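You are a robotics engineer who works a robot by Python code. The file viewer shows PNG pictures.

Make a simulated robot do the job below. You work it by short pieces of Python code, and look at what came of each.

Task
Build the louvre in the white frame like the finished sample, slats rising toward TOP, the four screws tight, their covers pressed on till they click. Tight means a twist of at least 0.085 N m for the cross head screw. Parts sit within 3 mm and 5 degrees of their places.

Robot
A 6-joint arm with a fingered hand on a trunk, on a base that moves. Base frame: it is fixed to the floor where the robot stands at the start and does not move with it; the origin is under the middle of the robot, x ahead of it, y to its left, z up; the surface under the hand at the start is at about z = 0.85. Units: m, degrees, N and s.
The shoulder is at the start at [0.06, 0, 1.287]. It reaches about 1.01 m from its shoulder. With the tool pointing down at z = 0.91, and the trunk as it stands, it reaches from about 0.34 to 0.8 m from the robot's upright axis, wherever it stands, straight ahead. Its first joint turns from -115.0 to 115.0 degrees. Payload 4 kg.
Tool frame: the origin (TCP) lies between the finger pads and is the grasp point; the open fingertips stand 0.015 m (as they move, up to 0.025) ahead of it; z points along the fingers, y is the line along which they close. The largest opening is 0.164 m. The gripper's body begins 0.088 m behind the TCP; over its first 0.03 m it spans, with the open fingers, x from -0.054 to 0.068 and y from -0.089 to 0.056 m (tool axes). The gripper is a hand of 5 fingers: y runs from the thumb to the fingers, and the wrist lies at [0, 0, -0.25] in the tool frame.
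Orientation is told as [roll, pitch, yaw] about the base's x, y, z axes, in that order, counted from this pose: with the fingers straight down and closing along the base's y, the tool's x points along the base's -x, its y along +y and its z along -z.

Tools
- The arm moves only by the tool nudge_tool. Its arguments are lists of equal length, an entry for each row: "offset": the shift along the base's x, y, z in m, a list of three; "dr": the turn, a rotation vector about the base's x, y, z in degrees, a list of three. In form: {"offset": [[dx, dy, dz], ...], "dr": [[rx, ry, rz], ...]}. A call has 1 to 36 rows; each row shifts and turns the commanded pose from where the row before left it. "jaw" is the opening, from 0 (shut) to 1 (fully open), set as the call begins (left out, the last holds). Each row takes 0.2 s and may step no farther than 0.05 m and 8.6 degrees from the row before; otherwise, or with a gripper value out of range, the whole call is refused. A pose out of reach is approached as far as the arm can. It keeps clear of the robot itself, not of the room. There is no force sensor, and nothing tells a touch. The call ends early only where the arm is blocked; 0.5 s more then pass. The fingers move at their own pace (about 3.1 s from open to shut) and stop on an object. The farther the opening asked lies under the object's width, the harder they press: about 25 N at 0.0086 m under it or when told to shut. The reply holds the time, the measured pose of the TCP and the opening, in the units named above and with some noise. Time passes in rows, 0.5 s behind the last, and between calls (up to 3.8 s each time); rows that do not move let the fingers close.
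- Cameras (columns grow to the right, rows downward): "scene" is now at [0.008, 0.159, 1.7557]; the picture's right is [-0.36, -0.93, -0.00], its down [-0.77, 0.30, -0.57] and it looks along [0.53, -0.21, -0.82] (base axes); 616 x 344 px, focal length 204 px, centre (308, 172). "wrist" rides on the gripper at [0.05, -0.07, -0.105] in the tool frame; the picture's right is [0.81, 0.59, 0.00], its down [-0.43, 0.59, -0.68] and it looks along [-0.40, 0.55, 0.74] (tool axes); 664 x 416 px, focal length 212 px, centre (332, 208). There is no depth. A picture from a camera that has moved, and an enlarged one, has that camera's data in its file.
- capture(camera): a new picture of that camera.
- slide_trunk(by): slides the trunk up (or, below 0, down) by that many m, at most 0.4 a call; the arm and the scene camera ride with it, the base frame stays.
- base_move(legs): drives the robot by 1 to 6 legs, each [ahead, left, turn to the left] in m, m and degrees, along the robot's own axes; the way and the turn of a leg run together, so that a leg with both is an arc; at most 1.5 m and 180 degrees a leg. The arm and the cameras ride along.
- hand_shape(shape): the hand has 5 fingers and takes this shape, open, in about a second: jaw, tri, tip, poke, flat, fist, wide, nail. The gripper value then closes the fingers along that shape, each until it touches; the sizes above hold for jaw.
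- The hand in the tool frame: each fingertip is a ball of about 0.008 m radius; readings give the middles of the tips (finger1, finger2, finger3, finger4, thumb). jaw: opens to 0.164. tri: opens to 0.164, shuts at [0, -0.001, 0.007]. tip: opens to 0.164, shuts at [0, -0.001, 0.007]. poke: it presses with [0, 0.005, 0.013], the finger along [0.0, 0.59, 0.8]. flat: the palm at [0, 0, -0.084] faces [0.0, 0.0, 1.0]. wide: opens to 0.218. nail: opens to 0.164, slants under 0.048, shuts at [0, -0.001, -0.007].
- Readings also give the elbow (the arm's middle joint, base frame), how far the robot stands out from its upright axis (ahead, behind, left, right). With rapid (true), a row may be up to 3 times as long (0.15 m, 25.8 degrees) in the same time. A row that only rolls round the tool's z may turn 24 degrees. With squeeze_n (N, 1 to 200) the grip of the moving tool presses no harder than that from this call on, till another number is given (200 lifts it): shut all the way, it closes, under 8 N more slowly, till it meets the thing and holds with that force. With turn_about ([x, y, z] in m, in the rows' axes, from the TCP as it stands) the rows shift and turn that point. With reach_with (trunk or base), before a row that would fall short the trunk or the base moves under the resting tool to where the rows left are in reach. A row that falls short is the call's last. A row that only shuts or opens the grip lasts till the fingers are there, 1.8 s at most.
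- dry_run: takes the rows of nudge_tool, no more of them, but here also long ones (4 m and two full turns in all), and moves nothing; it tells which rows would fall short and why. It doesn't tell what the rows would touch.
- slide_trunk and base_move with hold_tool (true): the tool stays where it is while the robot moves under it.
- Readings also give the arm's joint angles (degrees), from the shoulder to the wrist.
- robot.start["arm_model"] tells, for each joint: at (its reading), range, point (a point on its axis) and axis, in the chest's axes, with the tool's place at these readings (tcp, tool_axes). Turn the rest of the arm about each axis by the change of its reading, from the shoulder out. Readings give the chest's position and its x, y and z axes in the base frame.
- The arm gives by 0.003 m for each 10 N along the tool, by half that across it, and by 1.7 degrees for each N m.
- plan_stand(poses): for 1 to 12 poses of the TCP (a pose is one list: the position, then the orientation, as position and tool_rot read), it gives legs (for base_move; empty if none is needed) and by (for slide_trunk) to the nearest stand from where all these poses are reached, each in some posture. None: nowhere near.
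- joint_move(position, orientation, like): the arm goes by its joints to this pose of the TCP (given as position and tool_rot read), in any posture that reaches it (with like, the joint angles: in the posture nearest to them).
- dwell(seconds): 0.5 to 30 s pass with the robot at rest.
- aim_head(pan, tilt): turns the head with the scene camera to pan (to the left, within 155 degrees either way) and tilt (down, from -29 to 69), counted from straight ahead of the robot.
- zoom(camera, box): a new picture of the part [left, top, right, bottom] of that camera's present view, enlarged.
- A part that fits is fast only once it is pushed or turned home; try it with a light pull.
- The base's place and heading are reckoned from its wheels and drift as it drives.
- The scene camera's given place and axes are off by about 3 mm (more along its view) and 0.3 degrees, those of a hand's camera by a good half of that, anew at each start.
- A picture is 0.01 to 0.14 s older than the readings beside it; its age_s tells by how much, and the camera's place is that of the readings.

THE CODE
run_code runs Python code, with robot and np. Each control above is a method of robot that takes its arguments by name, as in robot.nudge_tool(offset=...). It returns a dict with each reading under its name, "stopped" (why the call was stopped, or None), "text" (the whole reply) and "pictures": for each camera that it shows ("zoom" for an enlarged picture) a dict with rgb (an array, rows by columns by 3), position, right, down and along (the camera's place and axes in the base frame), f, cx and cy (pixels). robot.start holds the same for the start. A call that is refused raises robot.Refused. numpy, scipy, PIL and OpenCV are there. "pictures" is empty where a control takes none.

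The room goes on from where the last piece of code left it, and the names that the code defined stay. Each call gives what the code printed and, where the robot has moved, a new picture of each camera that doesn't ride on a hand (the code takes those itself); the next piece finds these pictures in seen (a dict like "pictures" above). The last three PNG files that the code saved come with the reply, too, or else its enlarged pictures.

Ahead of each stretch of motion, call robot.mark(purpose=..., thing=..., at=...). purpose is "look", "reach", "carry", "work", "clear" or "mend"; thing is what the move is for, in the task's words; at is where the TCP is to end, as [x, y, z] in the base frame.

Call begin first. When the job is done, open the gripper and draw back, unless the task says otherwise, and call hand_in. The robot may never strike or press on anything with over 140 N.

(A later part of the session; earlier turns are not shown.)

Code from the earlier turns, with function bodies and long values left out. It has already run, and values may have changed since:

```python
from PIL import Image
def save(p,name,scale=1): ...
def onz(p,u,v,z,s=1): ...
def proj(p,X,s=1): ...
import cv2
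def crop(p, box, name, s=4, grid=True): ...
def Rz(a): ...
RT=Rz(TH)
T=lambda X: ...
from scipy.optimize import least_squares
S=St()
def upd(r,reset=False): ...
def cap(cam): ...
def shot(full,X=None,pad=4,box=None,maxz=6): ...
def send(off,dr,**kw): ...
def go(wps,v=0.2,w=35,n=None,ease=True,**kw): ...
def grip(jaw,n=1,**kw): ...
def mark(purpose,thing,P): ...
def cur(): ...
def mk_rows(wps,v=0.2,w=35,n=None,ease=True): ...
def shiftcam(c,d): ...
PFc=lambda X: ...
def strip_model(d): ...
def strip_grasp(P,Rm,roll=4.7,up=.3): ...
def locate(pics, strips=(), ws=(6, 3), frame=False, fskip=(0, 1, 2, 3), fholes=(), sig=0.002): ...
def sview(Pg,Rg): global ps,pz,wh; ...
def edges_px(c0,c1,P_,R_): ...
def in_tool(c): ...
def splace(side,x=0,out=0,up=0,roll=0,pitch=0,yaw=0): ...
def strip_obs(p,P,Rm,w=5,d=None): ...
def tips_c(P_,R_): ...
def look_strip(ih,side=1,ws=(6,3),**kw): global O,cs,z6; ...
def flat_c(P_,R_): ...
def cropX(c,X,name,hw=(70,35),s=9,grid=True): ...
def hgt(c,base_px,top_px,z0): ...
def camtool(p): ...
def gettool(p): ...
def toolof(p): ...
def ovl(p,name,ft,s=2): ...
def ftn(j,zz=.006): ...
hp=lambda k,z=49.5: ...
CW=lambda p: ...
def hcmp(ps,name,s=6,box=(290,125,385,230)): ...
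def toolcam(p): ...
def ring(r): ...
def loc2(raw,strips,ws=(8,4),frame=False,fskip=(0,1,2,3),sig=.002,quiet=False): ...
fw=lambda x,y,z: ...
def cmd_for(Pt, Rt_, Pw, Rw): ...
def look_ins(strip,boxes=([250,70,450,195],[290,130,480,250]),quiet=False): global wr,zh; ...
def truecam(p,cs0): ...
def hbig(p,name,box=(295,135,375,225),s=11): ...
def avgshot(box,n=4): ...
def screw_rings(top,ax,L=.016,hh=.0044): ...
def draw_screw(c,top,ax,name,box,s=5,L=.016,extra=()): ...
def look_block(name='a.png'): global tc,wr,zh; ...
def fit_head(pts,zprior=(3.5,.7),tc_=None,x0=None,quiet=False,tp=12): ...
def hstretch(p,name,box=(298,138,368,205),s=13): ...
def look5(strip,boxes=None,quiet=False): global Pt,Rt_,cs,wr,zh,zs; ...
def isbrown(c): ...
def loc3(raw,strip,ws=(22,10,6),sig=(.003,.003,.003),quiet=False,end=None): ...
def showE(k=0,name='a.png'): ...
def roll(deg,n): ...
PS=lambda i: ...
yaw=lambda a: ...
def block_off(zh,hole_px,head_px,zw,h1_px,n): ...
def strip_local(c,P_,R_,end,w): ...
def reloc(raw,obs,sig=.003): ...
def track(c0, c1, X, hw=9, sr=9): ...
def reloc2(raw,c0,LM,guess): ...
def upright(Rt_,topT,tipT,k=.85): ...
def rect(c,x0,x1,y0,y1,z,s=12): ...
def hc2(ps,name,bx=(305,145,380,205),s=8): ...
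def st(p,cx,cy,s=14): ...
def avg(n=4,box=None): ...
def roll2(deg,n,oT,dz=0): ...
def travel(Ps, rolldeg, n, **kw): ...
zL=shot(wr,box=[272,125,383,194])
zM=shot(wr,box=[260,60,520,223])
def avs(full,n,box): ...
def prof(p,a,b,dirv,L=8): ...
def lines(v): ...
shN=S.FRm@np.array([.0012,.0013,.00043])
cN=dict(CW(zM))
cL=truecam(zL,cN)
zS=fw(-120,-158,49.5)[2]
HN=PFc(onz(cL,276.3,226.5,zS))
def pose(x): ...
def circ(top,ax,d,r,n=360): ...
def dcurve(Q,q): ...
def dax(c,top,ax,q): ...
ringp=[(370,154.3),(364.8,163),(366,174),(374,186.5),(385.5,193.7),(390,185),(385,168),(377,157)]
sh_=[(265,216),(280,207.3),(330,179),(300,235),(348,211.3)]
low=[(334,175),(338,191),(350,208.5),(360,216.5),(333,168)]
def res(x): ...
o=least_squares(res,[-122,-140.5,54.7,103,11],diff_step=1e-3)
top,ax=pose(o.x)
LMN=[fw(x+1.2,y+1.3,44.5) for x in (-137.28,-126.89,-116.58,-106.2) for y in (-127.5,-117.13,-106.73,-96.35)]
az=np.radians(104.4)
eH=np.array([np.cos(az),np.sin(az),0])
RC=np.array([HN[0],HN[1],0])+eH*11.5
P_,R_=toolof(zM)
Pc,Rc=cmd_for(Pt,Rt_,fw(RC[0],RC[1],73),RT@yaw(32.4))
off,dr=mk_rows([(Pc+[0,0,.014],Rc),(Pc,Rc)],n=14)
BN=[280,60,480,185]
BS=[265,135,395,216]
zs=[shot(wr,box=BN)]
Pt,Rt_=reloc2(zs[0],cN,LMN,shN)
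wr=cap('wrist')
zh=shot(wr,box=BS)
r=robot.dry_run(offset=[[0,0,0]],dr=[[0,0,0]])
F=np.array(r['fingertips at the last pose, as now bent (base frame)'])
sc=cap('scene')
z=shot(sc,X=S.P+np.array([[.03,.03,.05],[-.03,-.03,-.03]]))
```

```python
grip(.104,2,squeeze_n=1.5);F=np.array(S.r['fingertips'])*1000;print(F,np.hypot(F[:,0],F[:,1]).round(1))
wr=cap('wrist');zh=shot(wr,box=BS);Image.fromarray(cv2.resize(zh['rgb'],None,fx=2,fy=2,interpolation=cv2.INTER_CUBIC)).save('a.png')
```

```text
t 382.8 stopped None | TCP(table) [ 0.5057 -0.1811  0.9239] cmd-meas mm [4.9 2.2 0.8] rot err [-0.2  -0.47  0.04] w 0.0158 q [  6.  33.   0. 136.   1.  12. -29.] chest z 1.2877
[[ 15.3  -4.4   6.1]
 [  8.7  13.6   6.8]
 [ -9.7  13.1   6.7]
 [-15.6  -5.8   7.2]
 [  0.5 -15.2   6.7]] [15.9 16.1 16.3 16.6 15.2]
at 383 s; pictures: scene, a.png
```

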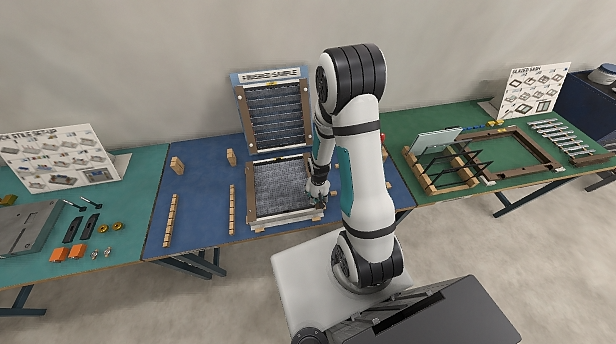

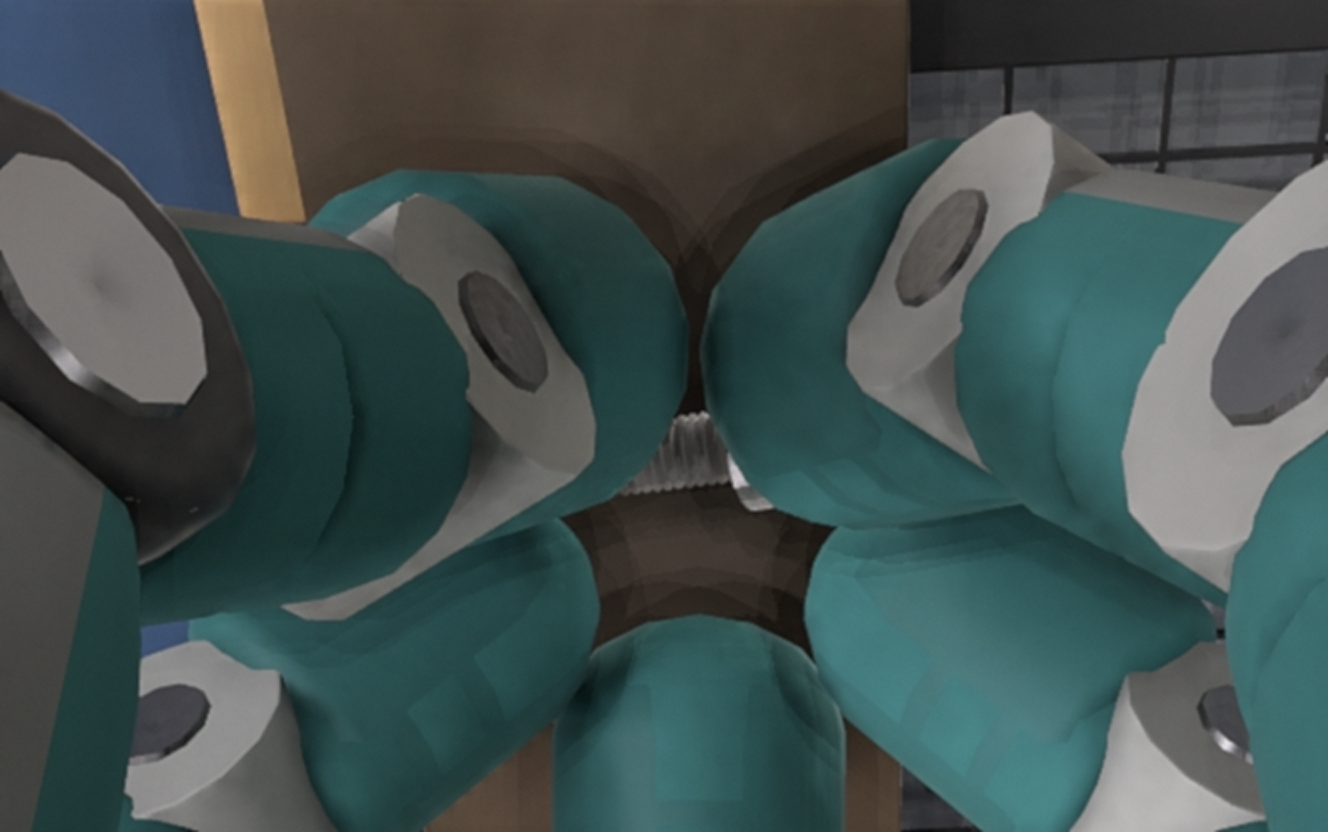

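```python
LMN=[fw(-136.08,y+1.3,44.5) for y in (-127.5,-117.13,-106.73,-96.35,-85.96,-75.59,-65.2)]+[fw(-125.7,y+1.3,44.5) for y in (-85.96,-75.59,-65.2)]+[fw(-155.7,-133.6,46.5)]
# strip's inner corner from the hover picture
g=rect(cN,-180,-140,-150,-115,49.5,20);Image.fromarray(np.clip((g/255)**.7*300,0,255).astype(np.uint8)).save('b.png')
LMN+= [fw(-167.8,-134.0,49.5)]
def lookN(name='a.png',ret=False):
    global wr,zs,zh,Pt,Rt_,cT
    wr=cap('wrist');zs=[shot(wr,box=BN)];zh=shot(wr,box=[279,150,390,219])
    Pt,Rt_=reloc2(zs[0],cN,LMN,S.FRm@np.array([0,-.0005,.0002]))
    cT=dict(CW(zh));cT['position']=cT['position']+(Pt-toolof(zh)[0])
    im=cv2.resize(np.clip((zh['rgb']/255.)**.7*300,0,255).astype(np.uint8),None,fx=2,fy=2,interpolation=cv2.INTER_CUBIC)
    for d,r in((0,.00358),(.0042,.00445),(.0202,.002)):
        for q in proj(cT,circ(top,ax,d,r,30))*2: cv2.circle(im,(int(q[0]),int(q[1])),2,(255,255,0),-1)
    for q in proj(cT,fw(*HN)+ring(.0031)[::12])*2: cv2.circle(im,(int(q[0]),int(q[1])),2,(255,0,0),-1)
    Image.fromarray(im).save(name)
    F=np.array([PFc(Pt+Rt_@f) for f in np.array(S.r['fingertips'])])-HN;eL=np.array([eH[1],-eH[0],0])
    print('  tips along,lateral,z:',np.c_[F@eH,F@eL,F[:,2]].round(1).tolist(),'centre',((PFc(Pt)-HN)@np.array([eH,eL,[0,0,1]]).T).round(2))
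lookN()
```

```text
tracked 9
  TCP frame [-121.11 -147.81   71.81] true-pic [ 0.3 -0.7 -0.6] true-cmd [-3.4 -2.9 -2.7] res [-1.  -0.7 -0.6 -0.3  0.1 -0.2  0.2  0.2  0.8  0.1 -0.5  0.7 -0.2  0.8 -6.  -1.8  6.4  1.2]
  tips along,lateral,z: [[24.1, -9.8, 16.3], [23.4, 9.4, 15.5], [5.8, 14.6, 15.5], [-5.7, -1.5, 15.1], [6.6, -15.4, 15.6]] centre [10.88 -0.83 22.31]
at 383 s; pictures: b.png, a.png
```

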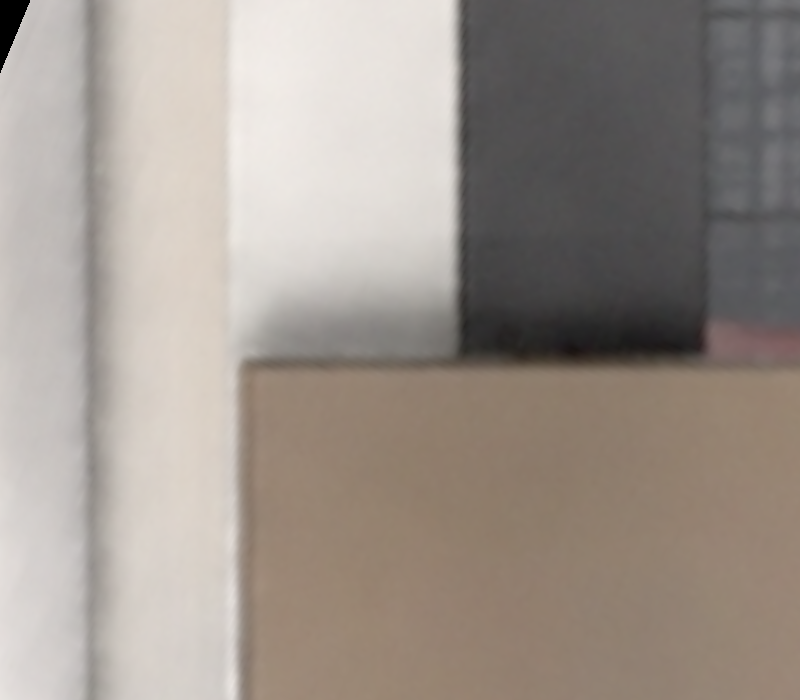

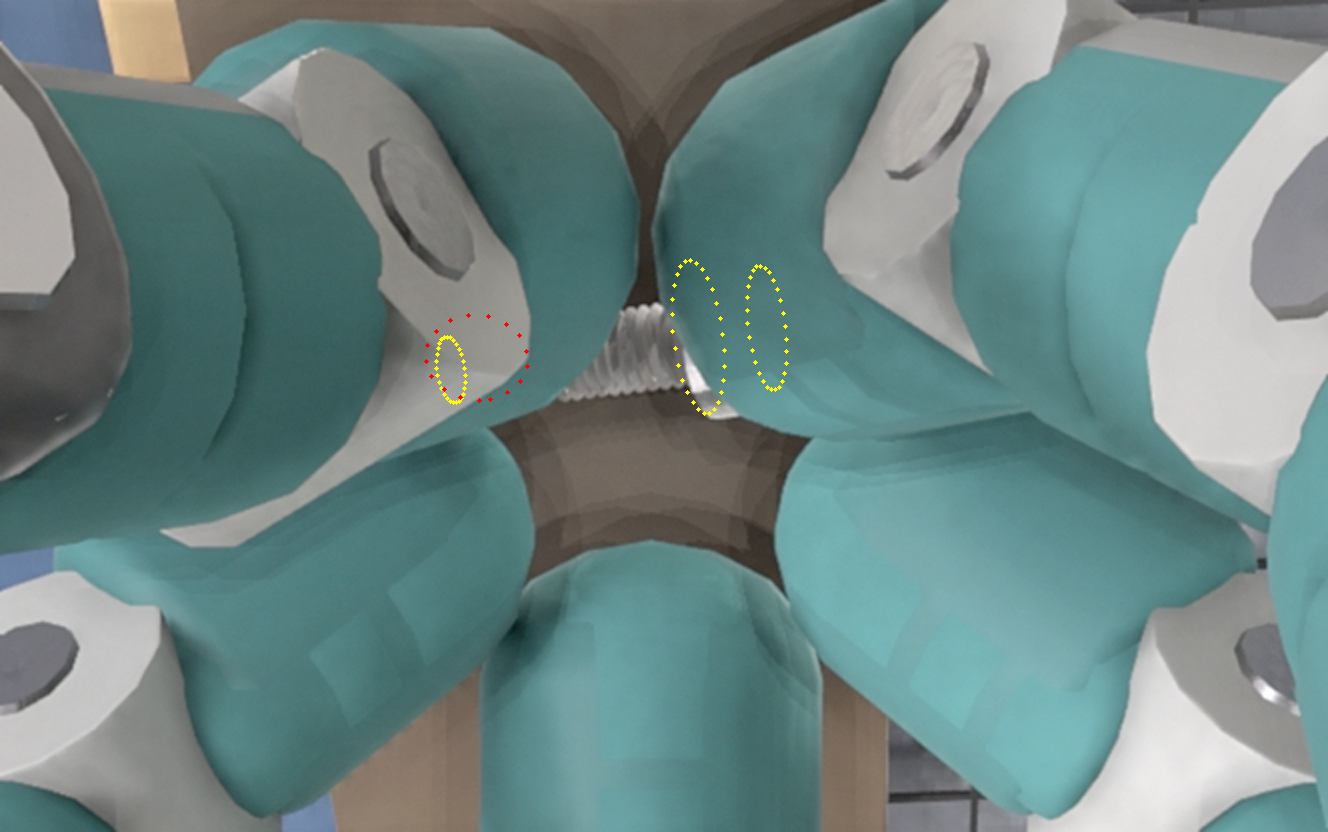

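```python
LMN=LMN[:-2];eL=np.array([eH[1],-eH[0],0]);EM=np.array([eH,eL,[0,0,1.]])
Pt,Rt_=reloc2(zs[0],cN,LMN,S.FRm@np.array([0,-.0005,.0002]))
def toN(a,l,z,n=2):
    now=(PFc(Pt)-HN)@EM.T;d=S.FRm@((np.array([a,l,z])-now)@EM)/1000;print('  move',(np.array([a,l,z])-now).round(2))
    return go([(T(S.cP+d),cur()[1])],n=n)
toN(11.4,0,18.4);lookN()
```

```text
tracked 7
  TCP frame [-121.3  -147.99   72.17] true-pic [ 0.1 -0.9 -0.2] true-cmd [-3.6 -3.  -2.3] res [ 0.  -0.8  0.1 -0.3  0.3 -0.2  0.1  0.2  0.4  0.1 -0.5  0.5 -0.5  0.6]
  move [ 0.65  1.06 -4.27]
t 383.5 stopped None | TCP(table) [ 0.5072 -0.1797  0.9191] cmd-meas mm [4.2 1.6 1.4] rot err [-0.2  -0.47  0.04] w 0.0164 q [  5.  34.   0. 136.   1.  11. -29.] chest z 1.2877
  tracked 5
  TCP frame [-120.13 -146.2    68.3 ] true-pic [1.3 0.  0.4] true-cmd [-3.3 -2.1 -1.9] res [ 0.6 -0.3 -0.1  0.1  0.5 -0.1 -0.5  0.2 -0.5  0.1]
  tips along,lateral,z: [[25.9, -9.9, 12.6], [24.7, 10.7, 12.0], [7.1, 16.0, 12.0], [-4.3, 0.5, 11.4], [6.9, -14.4, 11.5]] centre [12.19  0.52 18.8 ]
at 384 s; pictures: scene, a.png
```

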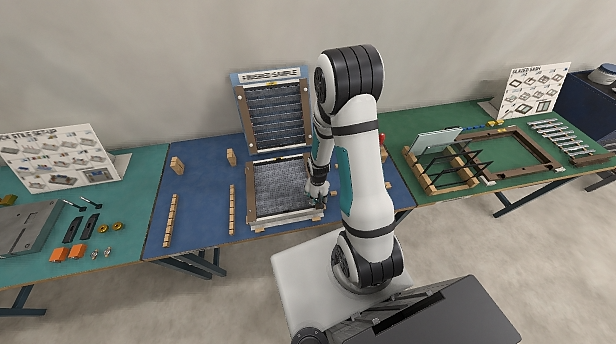

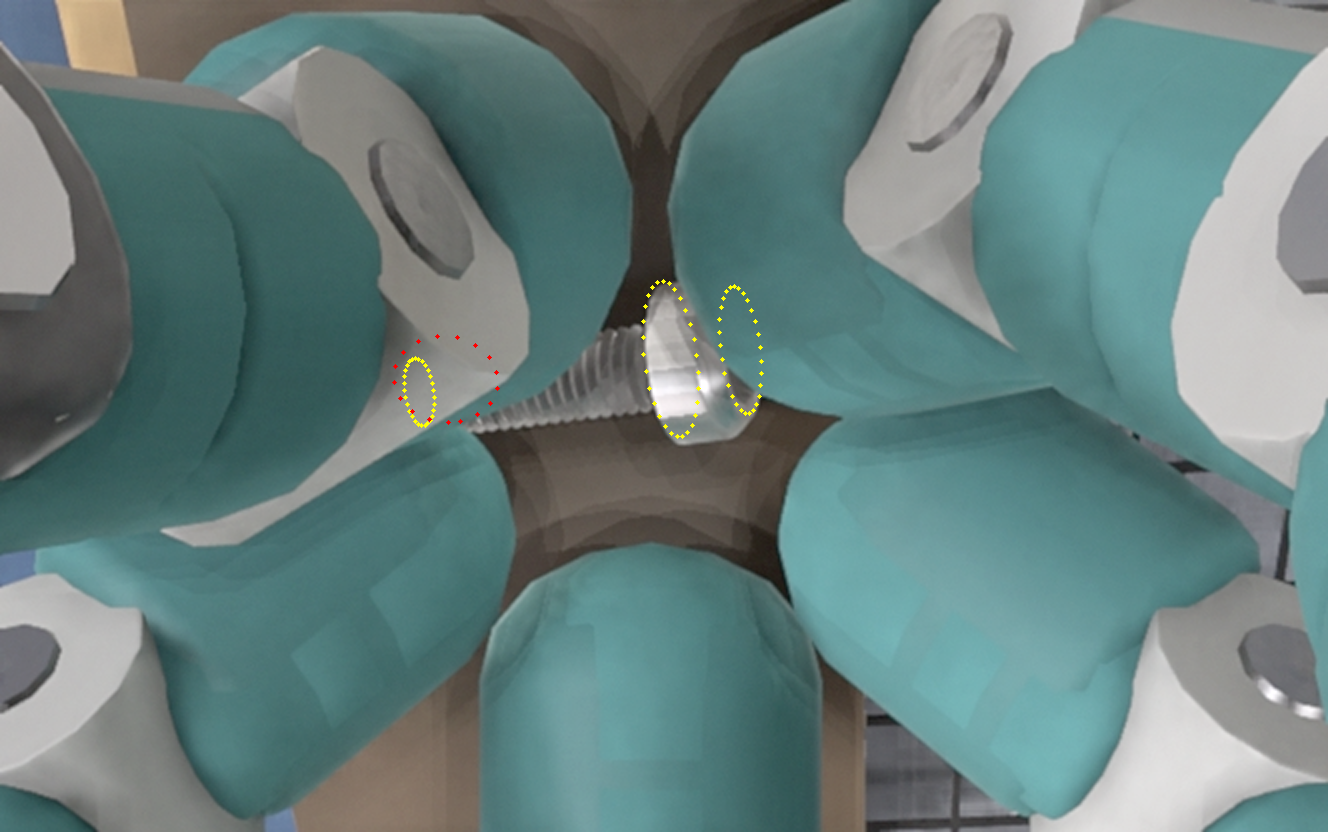

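```python
send(np.array([S.FRm@(np.array([-.9,-.3,-.4])@EM)/1000,S.FRm@(np.array([0,0,-1.6])@EM)/1000]),np.zeros((2,3)));lookN()
```

```text
t 384.2 stopped None | TCP(table) [ 0.5065 -0.1812  0.9165] cmd-meas mm [4.8 2.2 2. ] rot err [-0.2  -0.47  0.04] w 0.0164 q [  6.  34.   0. 135.   1.  11. -29.] chest z 1.2878
  tracked 5
  TCP frame [-120.19 -147.36   66.52] true-pic [ 1.9 -0.9 -0.8] true-cmd [-3.3 -2.4 -1.7] res [ 0.4 -0.3  0.1 -0.1  0.2  0.2 -0.4 -0.1 -0.3  0.2]
  tips along,lateral,z: [[24.7, -10.2, 10.8], [23.6, 10.4, 10.2], [6.0, 15.6, 10.2], [-5.4, 0.2, 9.6], [5.8, -14.7, 9.8]] centre [11.09  0.17 17.02]
at 384 s; pictures: scene, a.png
```

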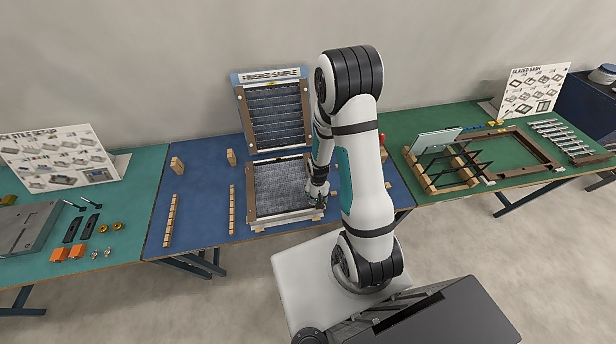

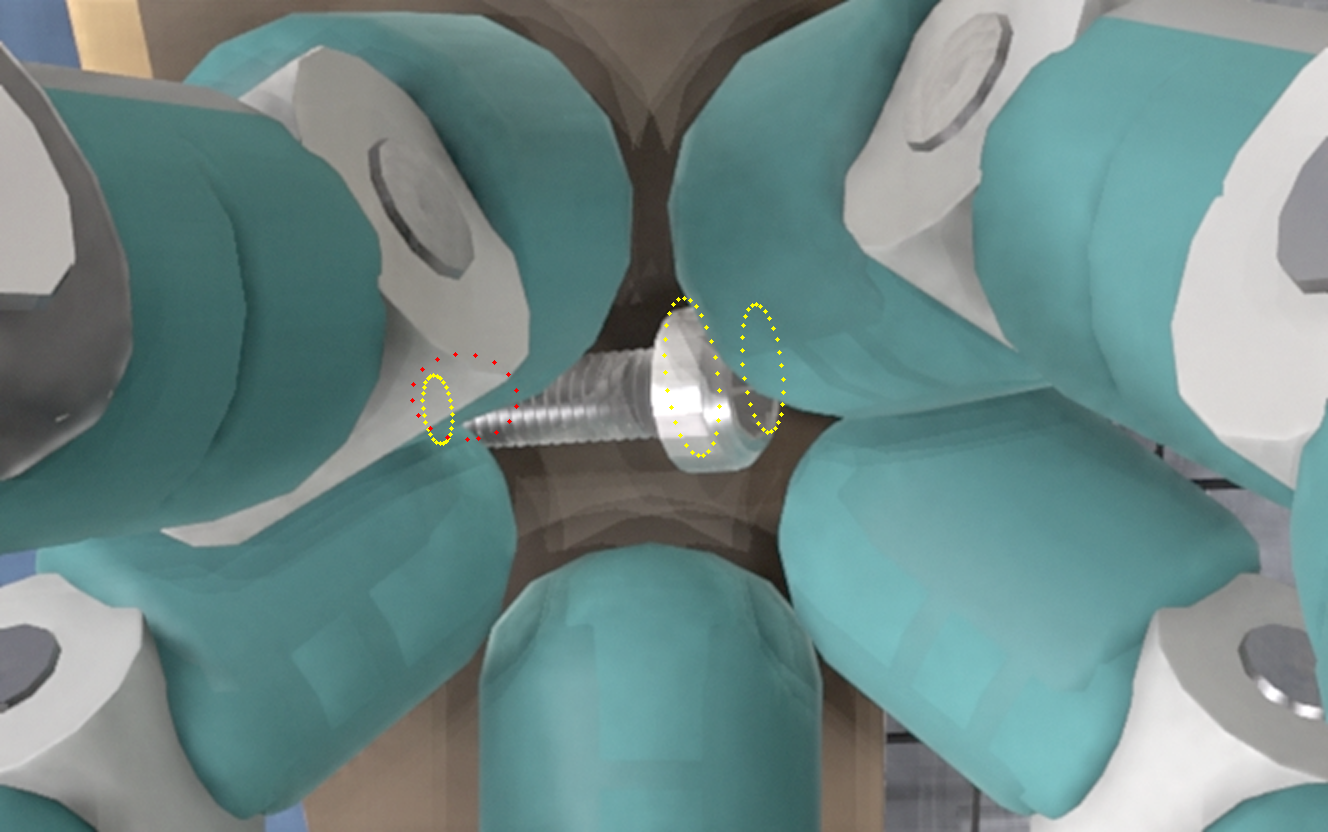

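```python
send(np.array([S.FRm@(np.array([0,0,-.8])@EM)/1000]*2),np.zeros((2,3)));lookN()
```

```text
t 385.2 stopped None | TCP(table) [ 0.5067 -0.1814  0.9163] cmd-meas mm [4.7 2.4 0.6] rot err [-0.2  -0.47  0.04] w 0.0168 q [  6.  34.   0. 135.   1.  11. -29.] chest z 1.2878
  tracked 5
  TCP frame [-120.01 -147.54   66.43] true-pic [ 1.8 -0.9 -0.7] true-cmd [-3.1 -2.6 -0.2] res [ 0.3 -0.4  0.1  0.   0.1  0.1 -0.3  0.1 -0.2  0.1]
  tips along,lateral,z: [[24.5, -10.1, 10.7], [24.1, 9.6, 10.6], [5.7, 16.0, 11.0], [-5.4, -0.2, 10.0], [5.6, -14.8, 9.9]] centre [10.87  0.3  16.93]
at 385 s; pictures: scene, a.png
```

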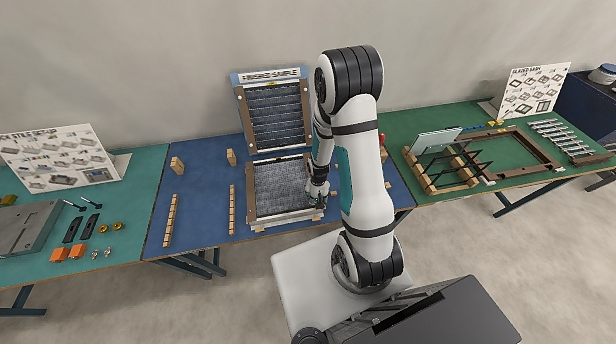

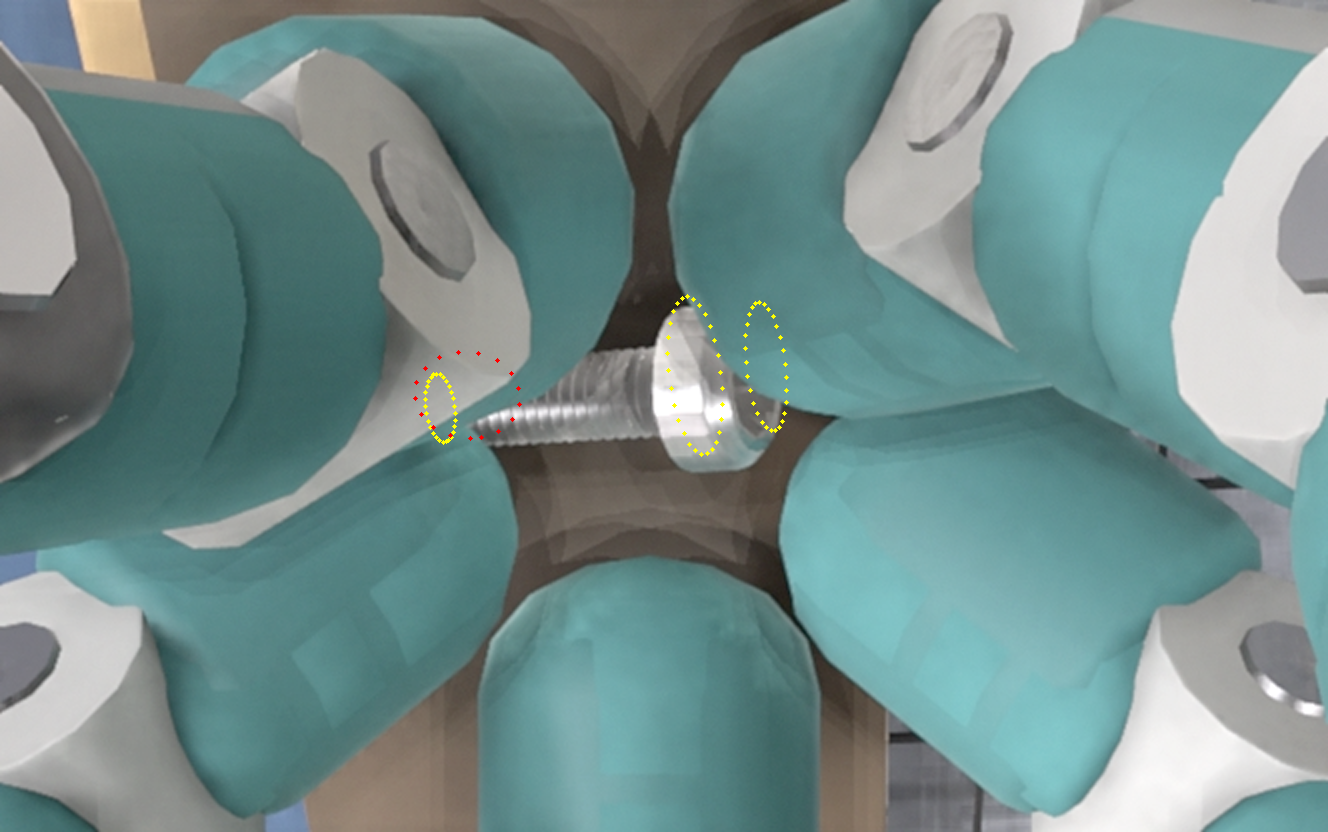

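```python
P0,R0_=cur()
go([(P0+[0,0,.022],R0_)],n=3)
lookN('a0.png')
r=robot.hand_shape(shape='nail');upd(r)
now=(PFc(Pt)-HN)@EM.T;d=S.FRm@((np.array([11.0,0,14])-now)@EM)/1000
Pc=T(S.cP+d);P0,R0_=cur();Rc=Rz(np.radians(72))@R0_
off,dr=mk_rows([(P0*[1,1,0]+[0,0,Pc[2]+.014],Rz(np.radians(56))@R0_),(Pc,Rc)],n=14)
send(off,dr,jaw=.116,squeeze_n=1.5);print(S.r['fingertips'],S.r['gripper_width'])
wr=cap('wrist');save(wr,'w.png');z=shot(wr,box=[255,115,425,222]);Image.fromarray(cv2.resize(z['rgb'],None,fx=2,fy=2,interpolation=cv2.INTER_CUBIC)).save('z.png')
```

```text
t 386.1 stopped None | TCP(table) [ 0.5064 -0.1814  0.9382] cmd-meas mm [5.  2.4 0.7] rot err [-0.2  -0.47  0.04] w 0.0172 q [  6.  30.   0. 137.   1.  14. -29.] chest z 1.2877
  tracked 9
  TCP frame [-120.96 -147.53   86.77] true-pic [ 1.4 -0.9 -0.4] true-cmd [-4.  -2.5 -1.9] res [-0.3 -0.8 -0.1 -0.5  0.4 -0.6  0.6 -0.3  0.1  0.2  0.2 -0.1  0.2  0.7 -0.8  0.7 -0.5  0.6]
  tips along,lateral,z: [[24.8, -11.0, 31.0], [25.1, 9.3, 30.5], [6.4, 15.7, 29.9], [-5.1, -1.1, 30.3], [5.8, -15.7, 30.2]] centre [11.11 -0.62 37.27]
t 390.3 stopped None | TCP(table) [ 0.5062 -0.1815  0.915 ] cmd-meas mm [5.8 2.5 0.6] rot err [ 0.14 -0.19 -0.26] w 0.0189 q [   5.   34.    0.  136.   -0.   10. -100.] chest z 1.2877
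[[0.1123, -0.037, -0.0109], [0.0099, 0.0143, -0.0078], [-0.0107, 0.0142, -0.0068], [-0.1124, -0.0355, -0.0102], [-0.0006, -0.0181, -0.0075]] 0.0189
at 390 s; pictures: scene, a0.png, w.png, z.png
```

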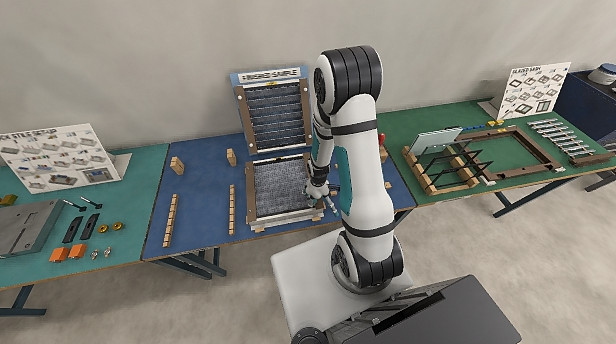

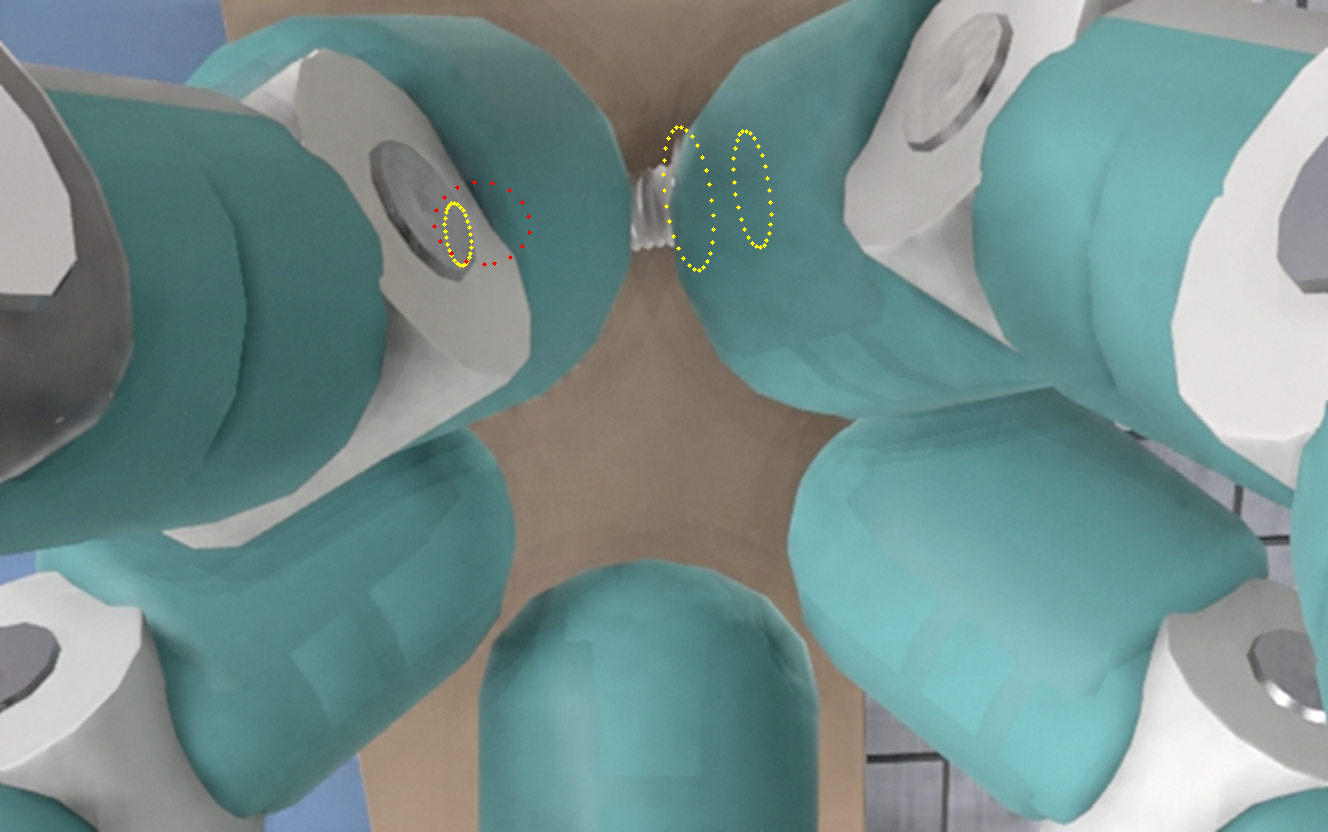

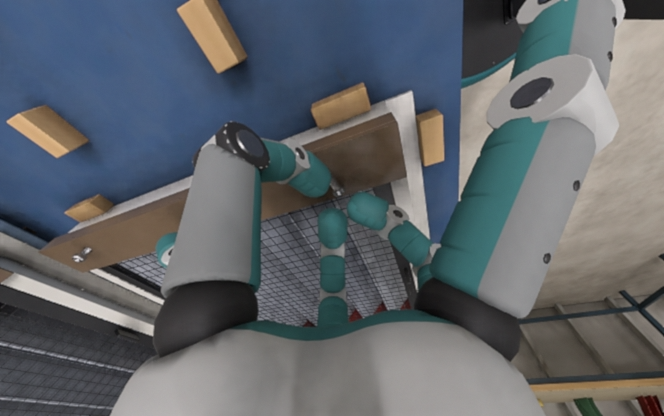

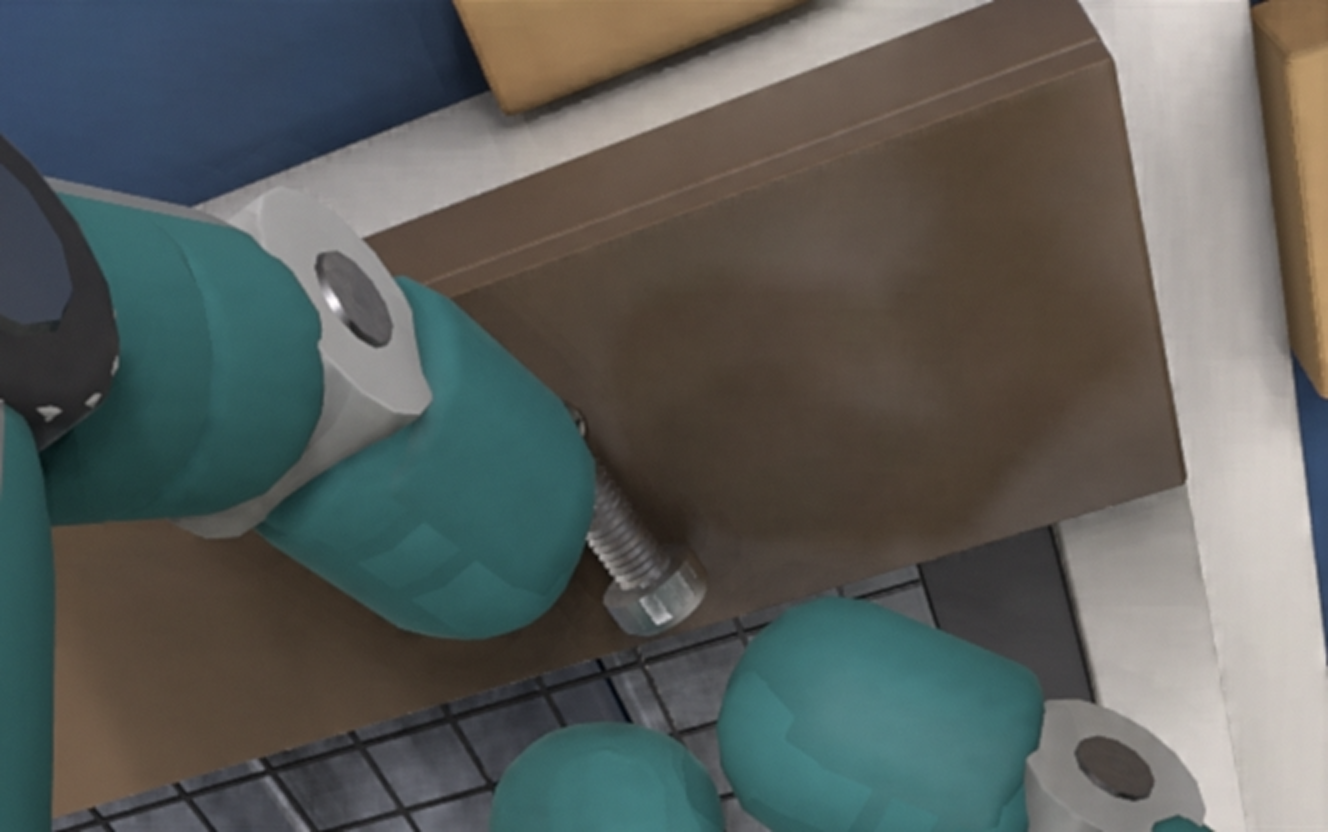

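```python
g=rect(cN,-175,-155,-180,-160,49.5,30);Image.fromarray(np.clip((g/255)**.7*300,0,255).astype(np.uint8)).save('b.png')
BZ=[300,105,420,180+15]
zc=shot(wr,box=[290,105,440,199]);crop(zc,(450,30,600,350),'a.png',3)
c=CW(zc);print(PFc(toolof(zc)[0]))
g=rect(c,-175,-105,-180,-125,49.5,14);Image.fromarray(np.clip((g/255)**.7*300,0,255).astype(np.uint8)).save('c.png')
```

```text
[-120.95 -147.86   65.69]
at 390 s; pictures: b.png, a.png, c.png
```

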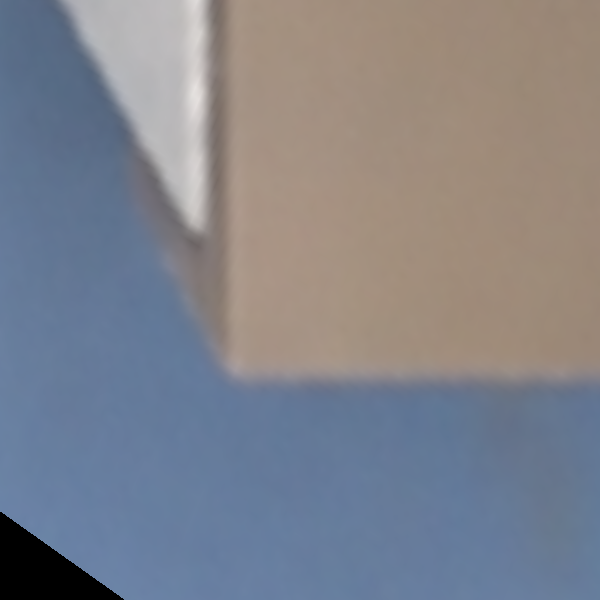

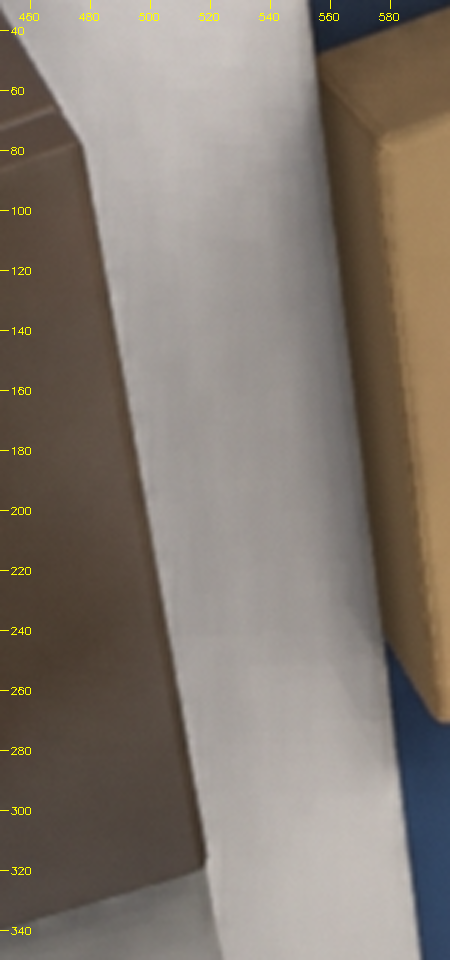

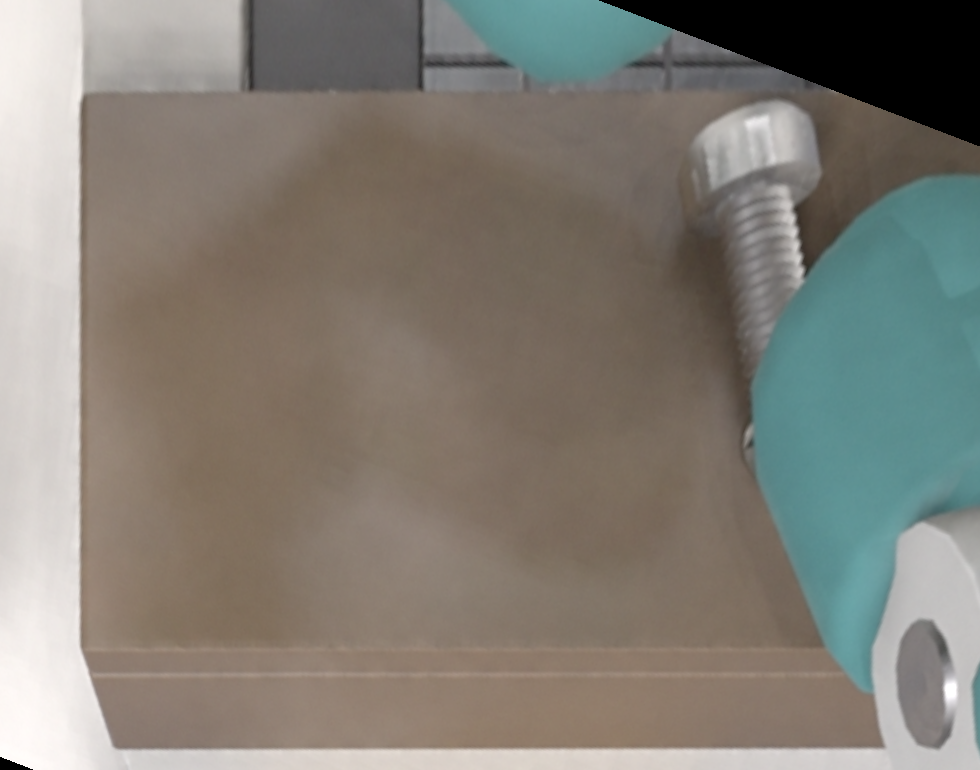

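```python
BW=[250,100,450,225]
zR=shot(wr,box=BW);shR=S.FRm@np.array([.00115,-.00095,-.0007])
cR=dict(CW(zR));cR['position']=cR['position']+shR
print(PFc(toolof(zR)[0]+shR))
g=rect(cR,-175,-60,-150,-100,44.5,10);Image.fromarray(np.clip((g/255)**.7*300,0,255).astype(np.uint8)).save('c.png')
LMR=[fw(-167.8,-133.1,49.5),fw(-167.8,-172.6,49.5)]
def lookR(name='a.png',guess=None,show=True):
    global wr,zs,zh,Pt,Rt_,cT
    wr=cap('wrist');zs=[shot(wr,box=BW)];zh=shot(wr,box=[282,158,393,227])
    Pt,Rt_=reloc2(zs[0],cR,LMR,shR if guess is None else guess)
    cT=dict(CW(zh));cT['position']=cT['position']+(Pt-toolof(zh)[0])
    im=cv2.resize(np.clip((zh['rgb']/255.)**.7*300,0,255).astype(np.uint8),None,fx=2,fy=2,interpolation=cv2.INTER_CUBIC)
    if show:
      for d,r in((0,.00358),(.0042,.00445),(.0202,.002)):
        for q in proj(cT,circ(top,ax,d,r,30))*2: cv2.circle(im,(int(q[0]),int(q[1])),2,(255,255,0),-1)
    for q in proj(cT,fw(*HN)+ring(.0034)[::12])*2: cv2.circle(im,(int(q[0]),int(q[1])),2,(255,0,0),-1)
    Image.fromarray(im).save(name)
    F=np.array([PFc(Pt+Rt_@f) for f in np.array(S.r['fingertips'])])-HN
    print('  tips along,lateral,z:',(F@EM.T).round(1).tolist(),'centre',((PFc(Pt)-HN)@EM.T).round(2))
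lookR()
```

```text
[-119.8  -148.81   64.99]
  tracked 2
  TCP frame [-119.79 -148.84   65.02] true-pic [ 1.2 -1.  -0.7] true-cmd [-3.5 -3.9 -0.4] res [ 0. -0. -0. -0.]
  tips along,lateral,z: [[-28.2, -111.9, 26.2], [23.8, -9.8, 23.3], [23.8, 10.8, 22.3], [-25.2, 112.8, 26.1], [-8.5, 0.9, 23.0]] centre [ 9.55  0.19 15.52]
at 390 s; pictures: c.png, a.png
```

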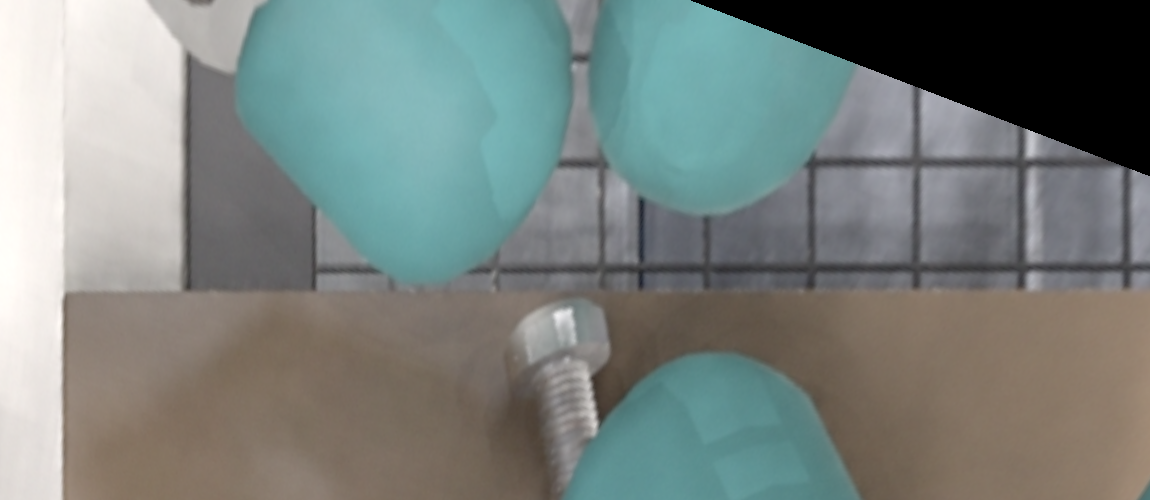

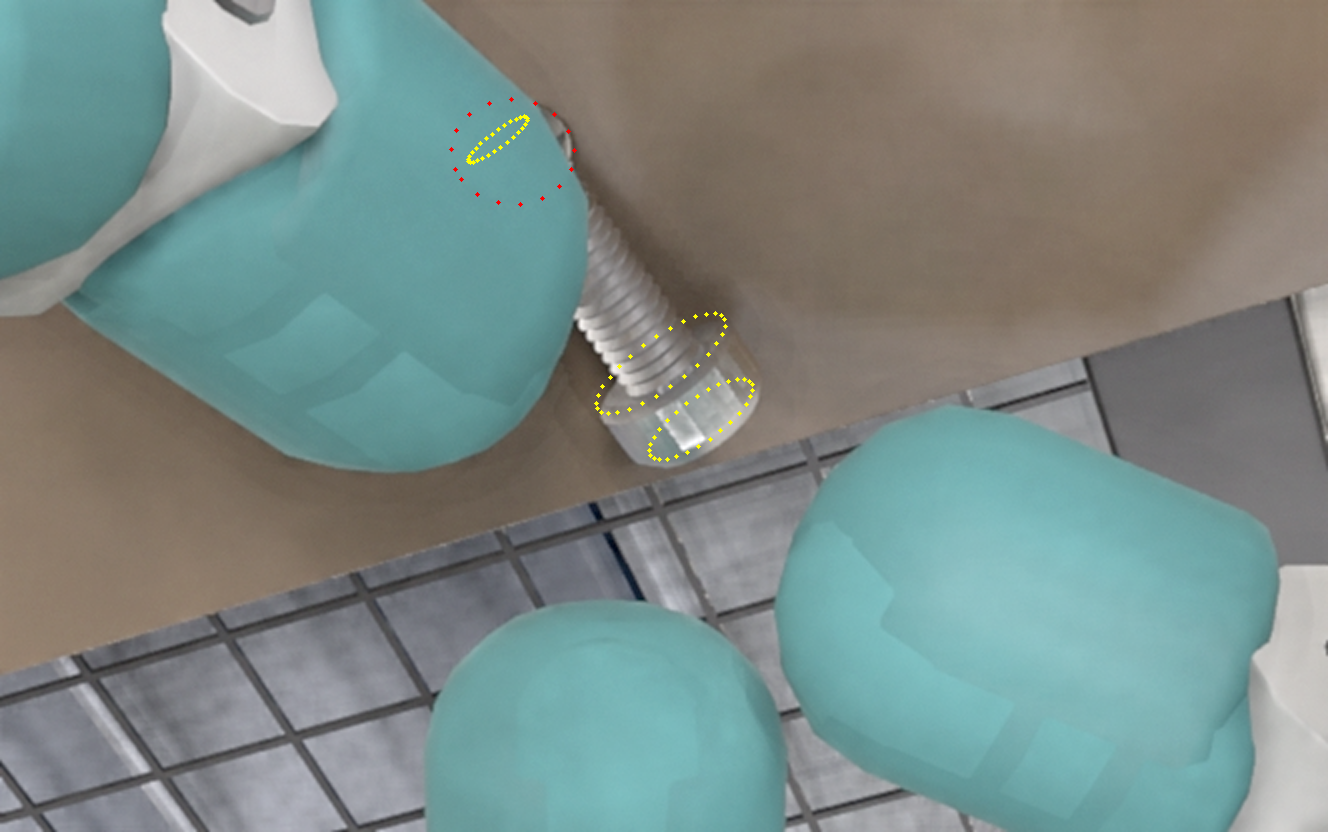

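```python
LMR=LMR[:2]+[fw(x,y,44.5) for x,y in((-114.8,-126.9),(-104.3,-126.9),(-93.8,-126.9),(-83.3,-126.9),(-72.8,-126.9),(-83.3,-116.2),(-93.8,-116.2),(-72.8,-116.2))]+[fw(-156.5,-130.5,47)]
LMR=LMR[:-1]
toN(10.6,-.3,6.8,n=3);lookR()
```

```text
move [ 1.05 -0.49 -8.72]
t 391.4 stopped None | TCP(table) [ 0.506  -0.181   0.9061] cmd-meas mm [5.3 2.9 0.8] rot err [ 0.24 -0.17 -0.26] w 0.019 q [  5.  36.   0. 135.  -1.   9. -99.] chest z 1.2877
  tracked 3
  TCP frame [-120.27 -148.27   56.17] true-pic [ 2.6 -1.6  0.8] true-cmd [-3.2 -4.2 -0.5] res [ 0.3 -1.   0.3  0.7 -0.8  0.2]
  tips along,lateral,z: [[-27.4, -113.3, 17.1], [24.5, -10.1, 14.4], [24.5, 10.5, 13.5], [-24.7, 112.4, 17.0], [-6.6, -0.0, 12.9]] centre [10.22 -0.13  6.67]
at 391 s; pictures: scene, a.png
```

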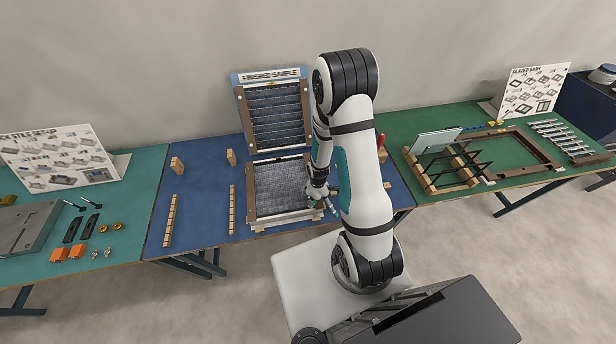

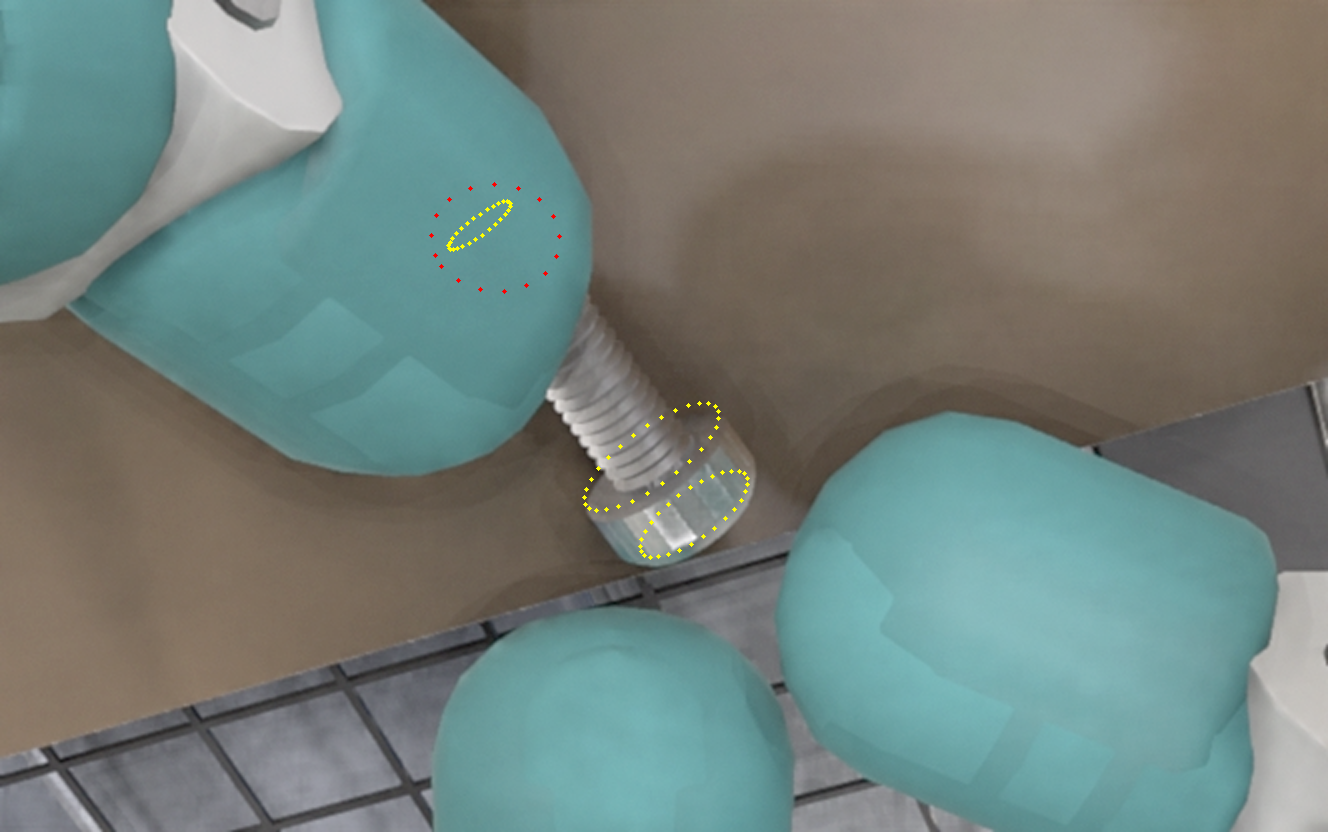

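```python
def step(a,l,z,n=2,**kw): return send(np.array([S.FRm@(np.array([a,l,z])@EM)/1000/n]*n),np.zeros((n,3)),**kw)
gs=S.FRm@np.array([.002,-.0013,0])
step(.3,0,-2.5);lookR(guess=gs)
```

```text
t 392.1 stopped None | TCP(table) [ 0.5063 -0.1815  0.9048] cmd-meas mm [ 4.9  3.8 -0.4] rot err [ 0.24 -0.17 -0.26] w 0.019 q [  5.  36.   0. 135.  -1.   9. -99.] chest z 1.2877
  tracked 5
  TCP frame [-120.47 -148.25   54.19] true-pic [ 2.5 -1.8  0.5] true-cmd [-3.4 -4.5  0. ] res [-0.2 -1.6  0.4  0.7 -0.3 -0.2  0.3  0.1 -0.3  1. ]
  tips along,lateral,z: [[-26.7, -110.7, 12.9], [24.5, -10.3, 12.4], [24.6, 10.3, 11.5], [-24.5, 112.3, 15.2], [-6.5, -0.2, 10.9]] centre [10.29 -0.32  4.69]
at 392 s; pictures: scene, a.png
```

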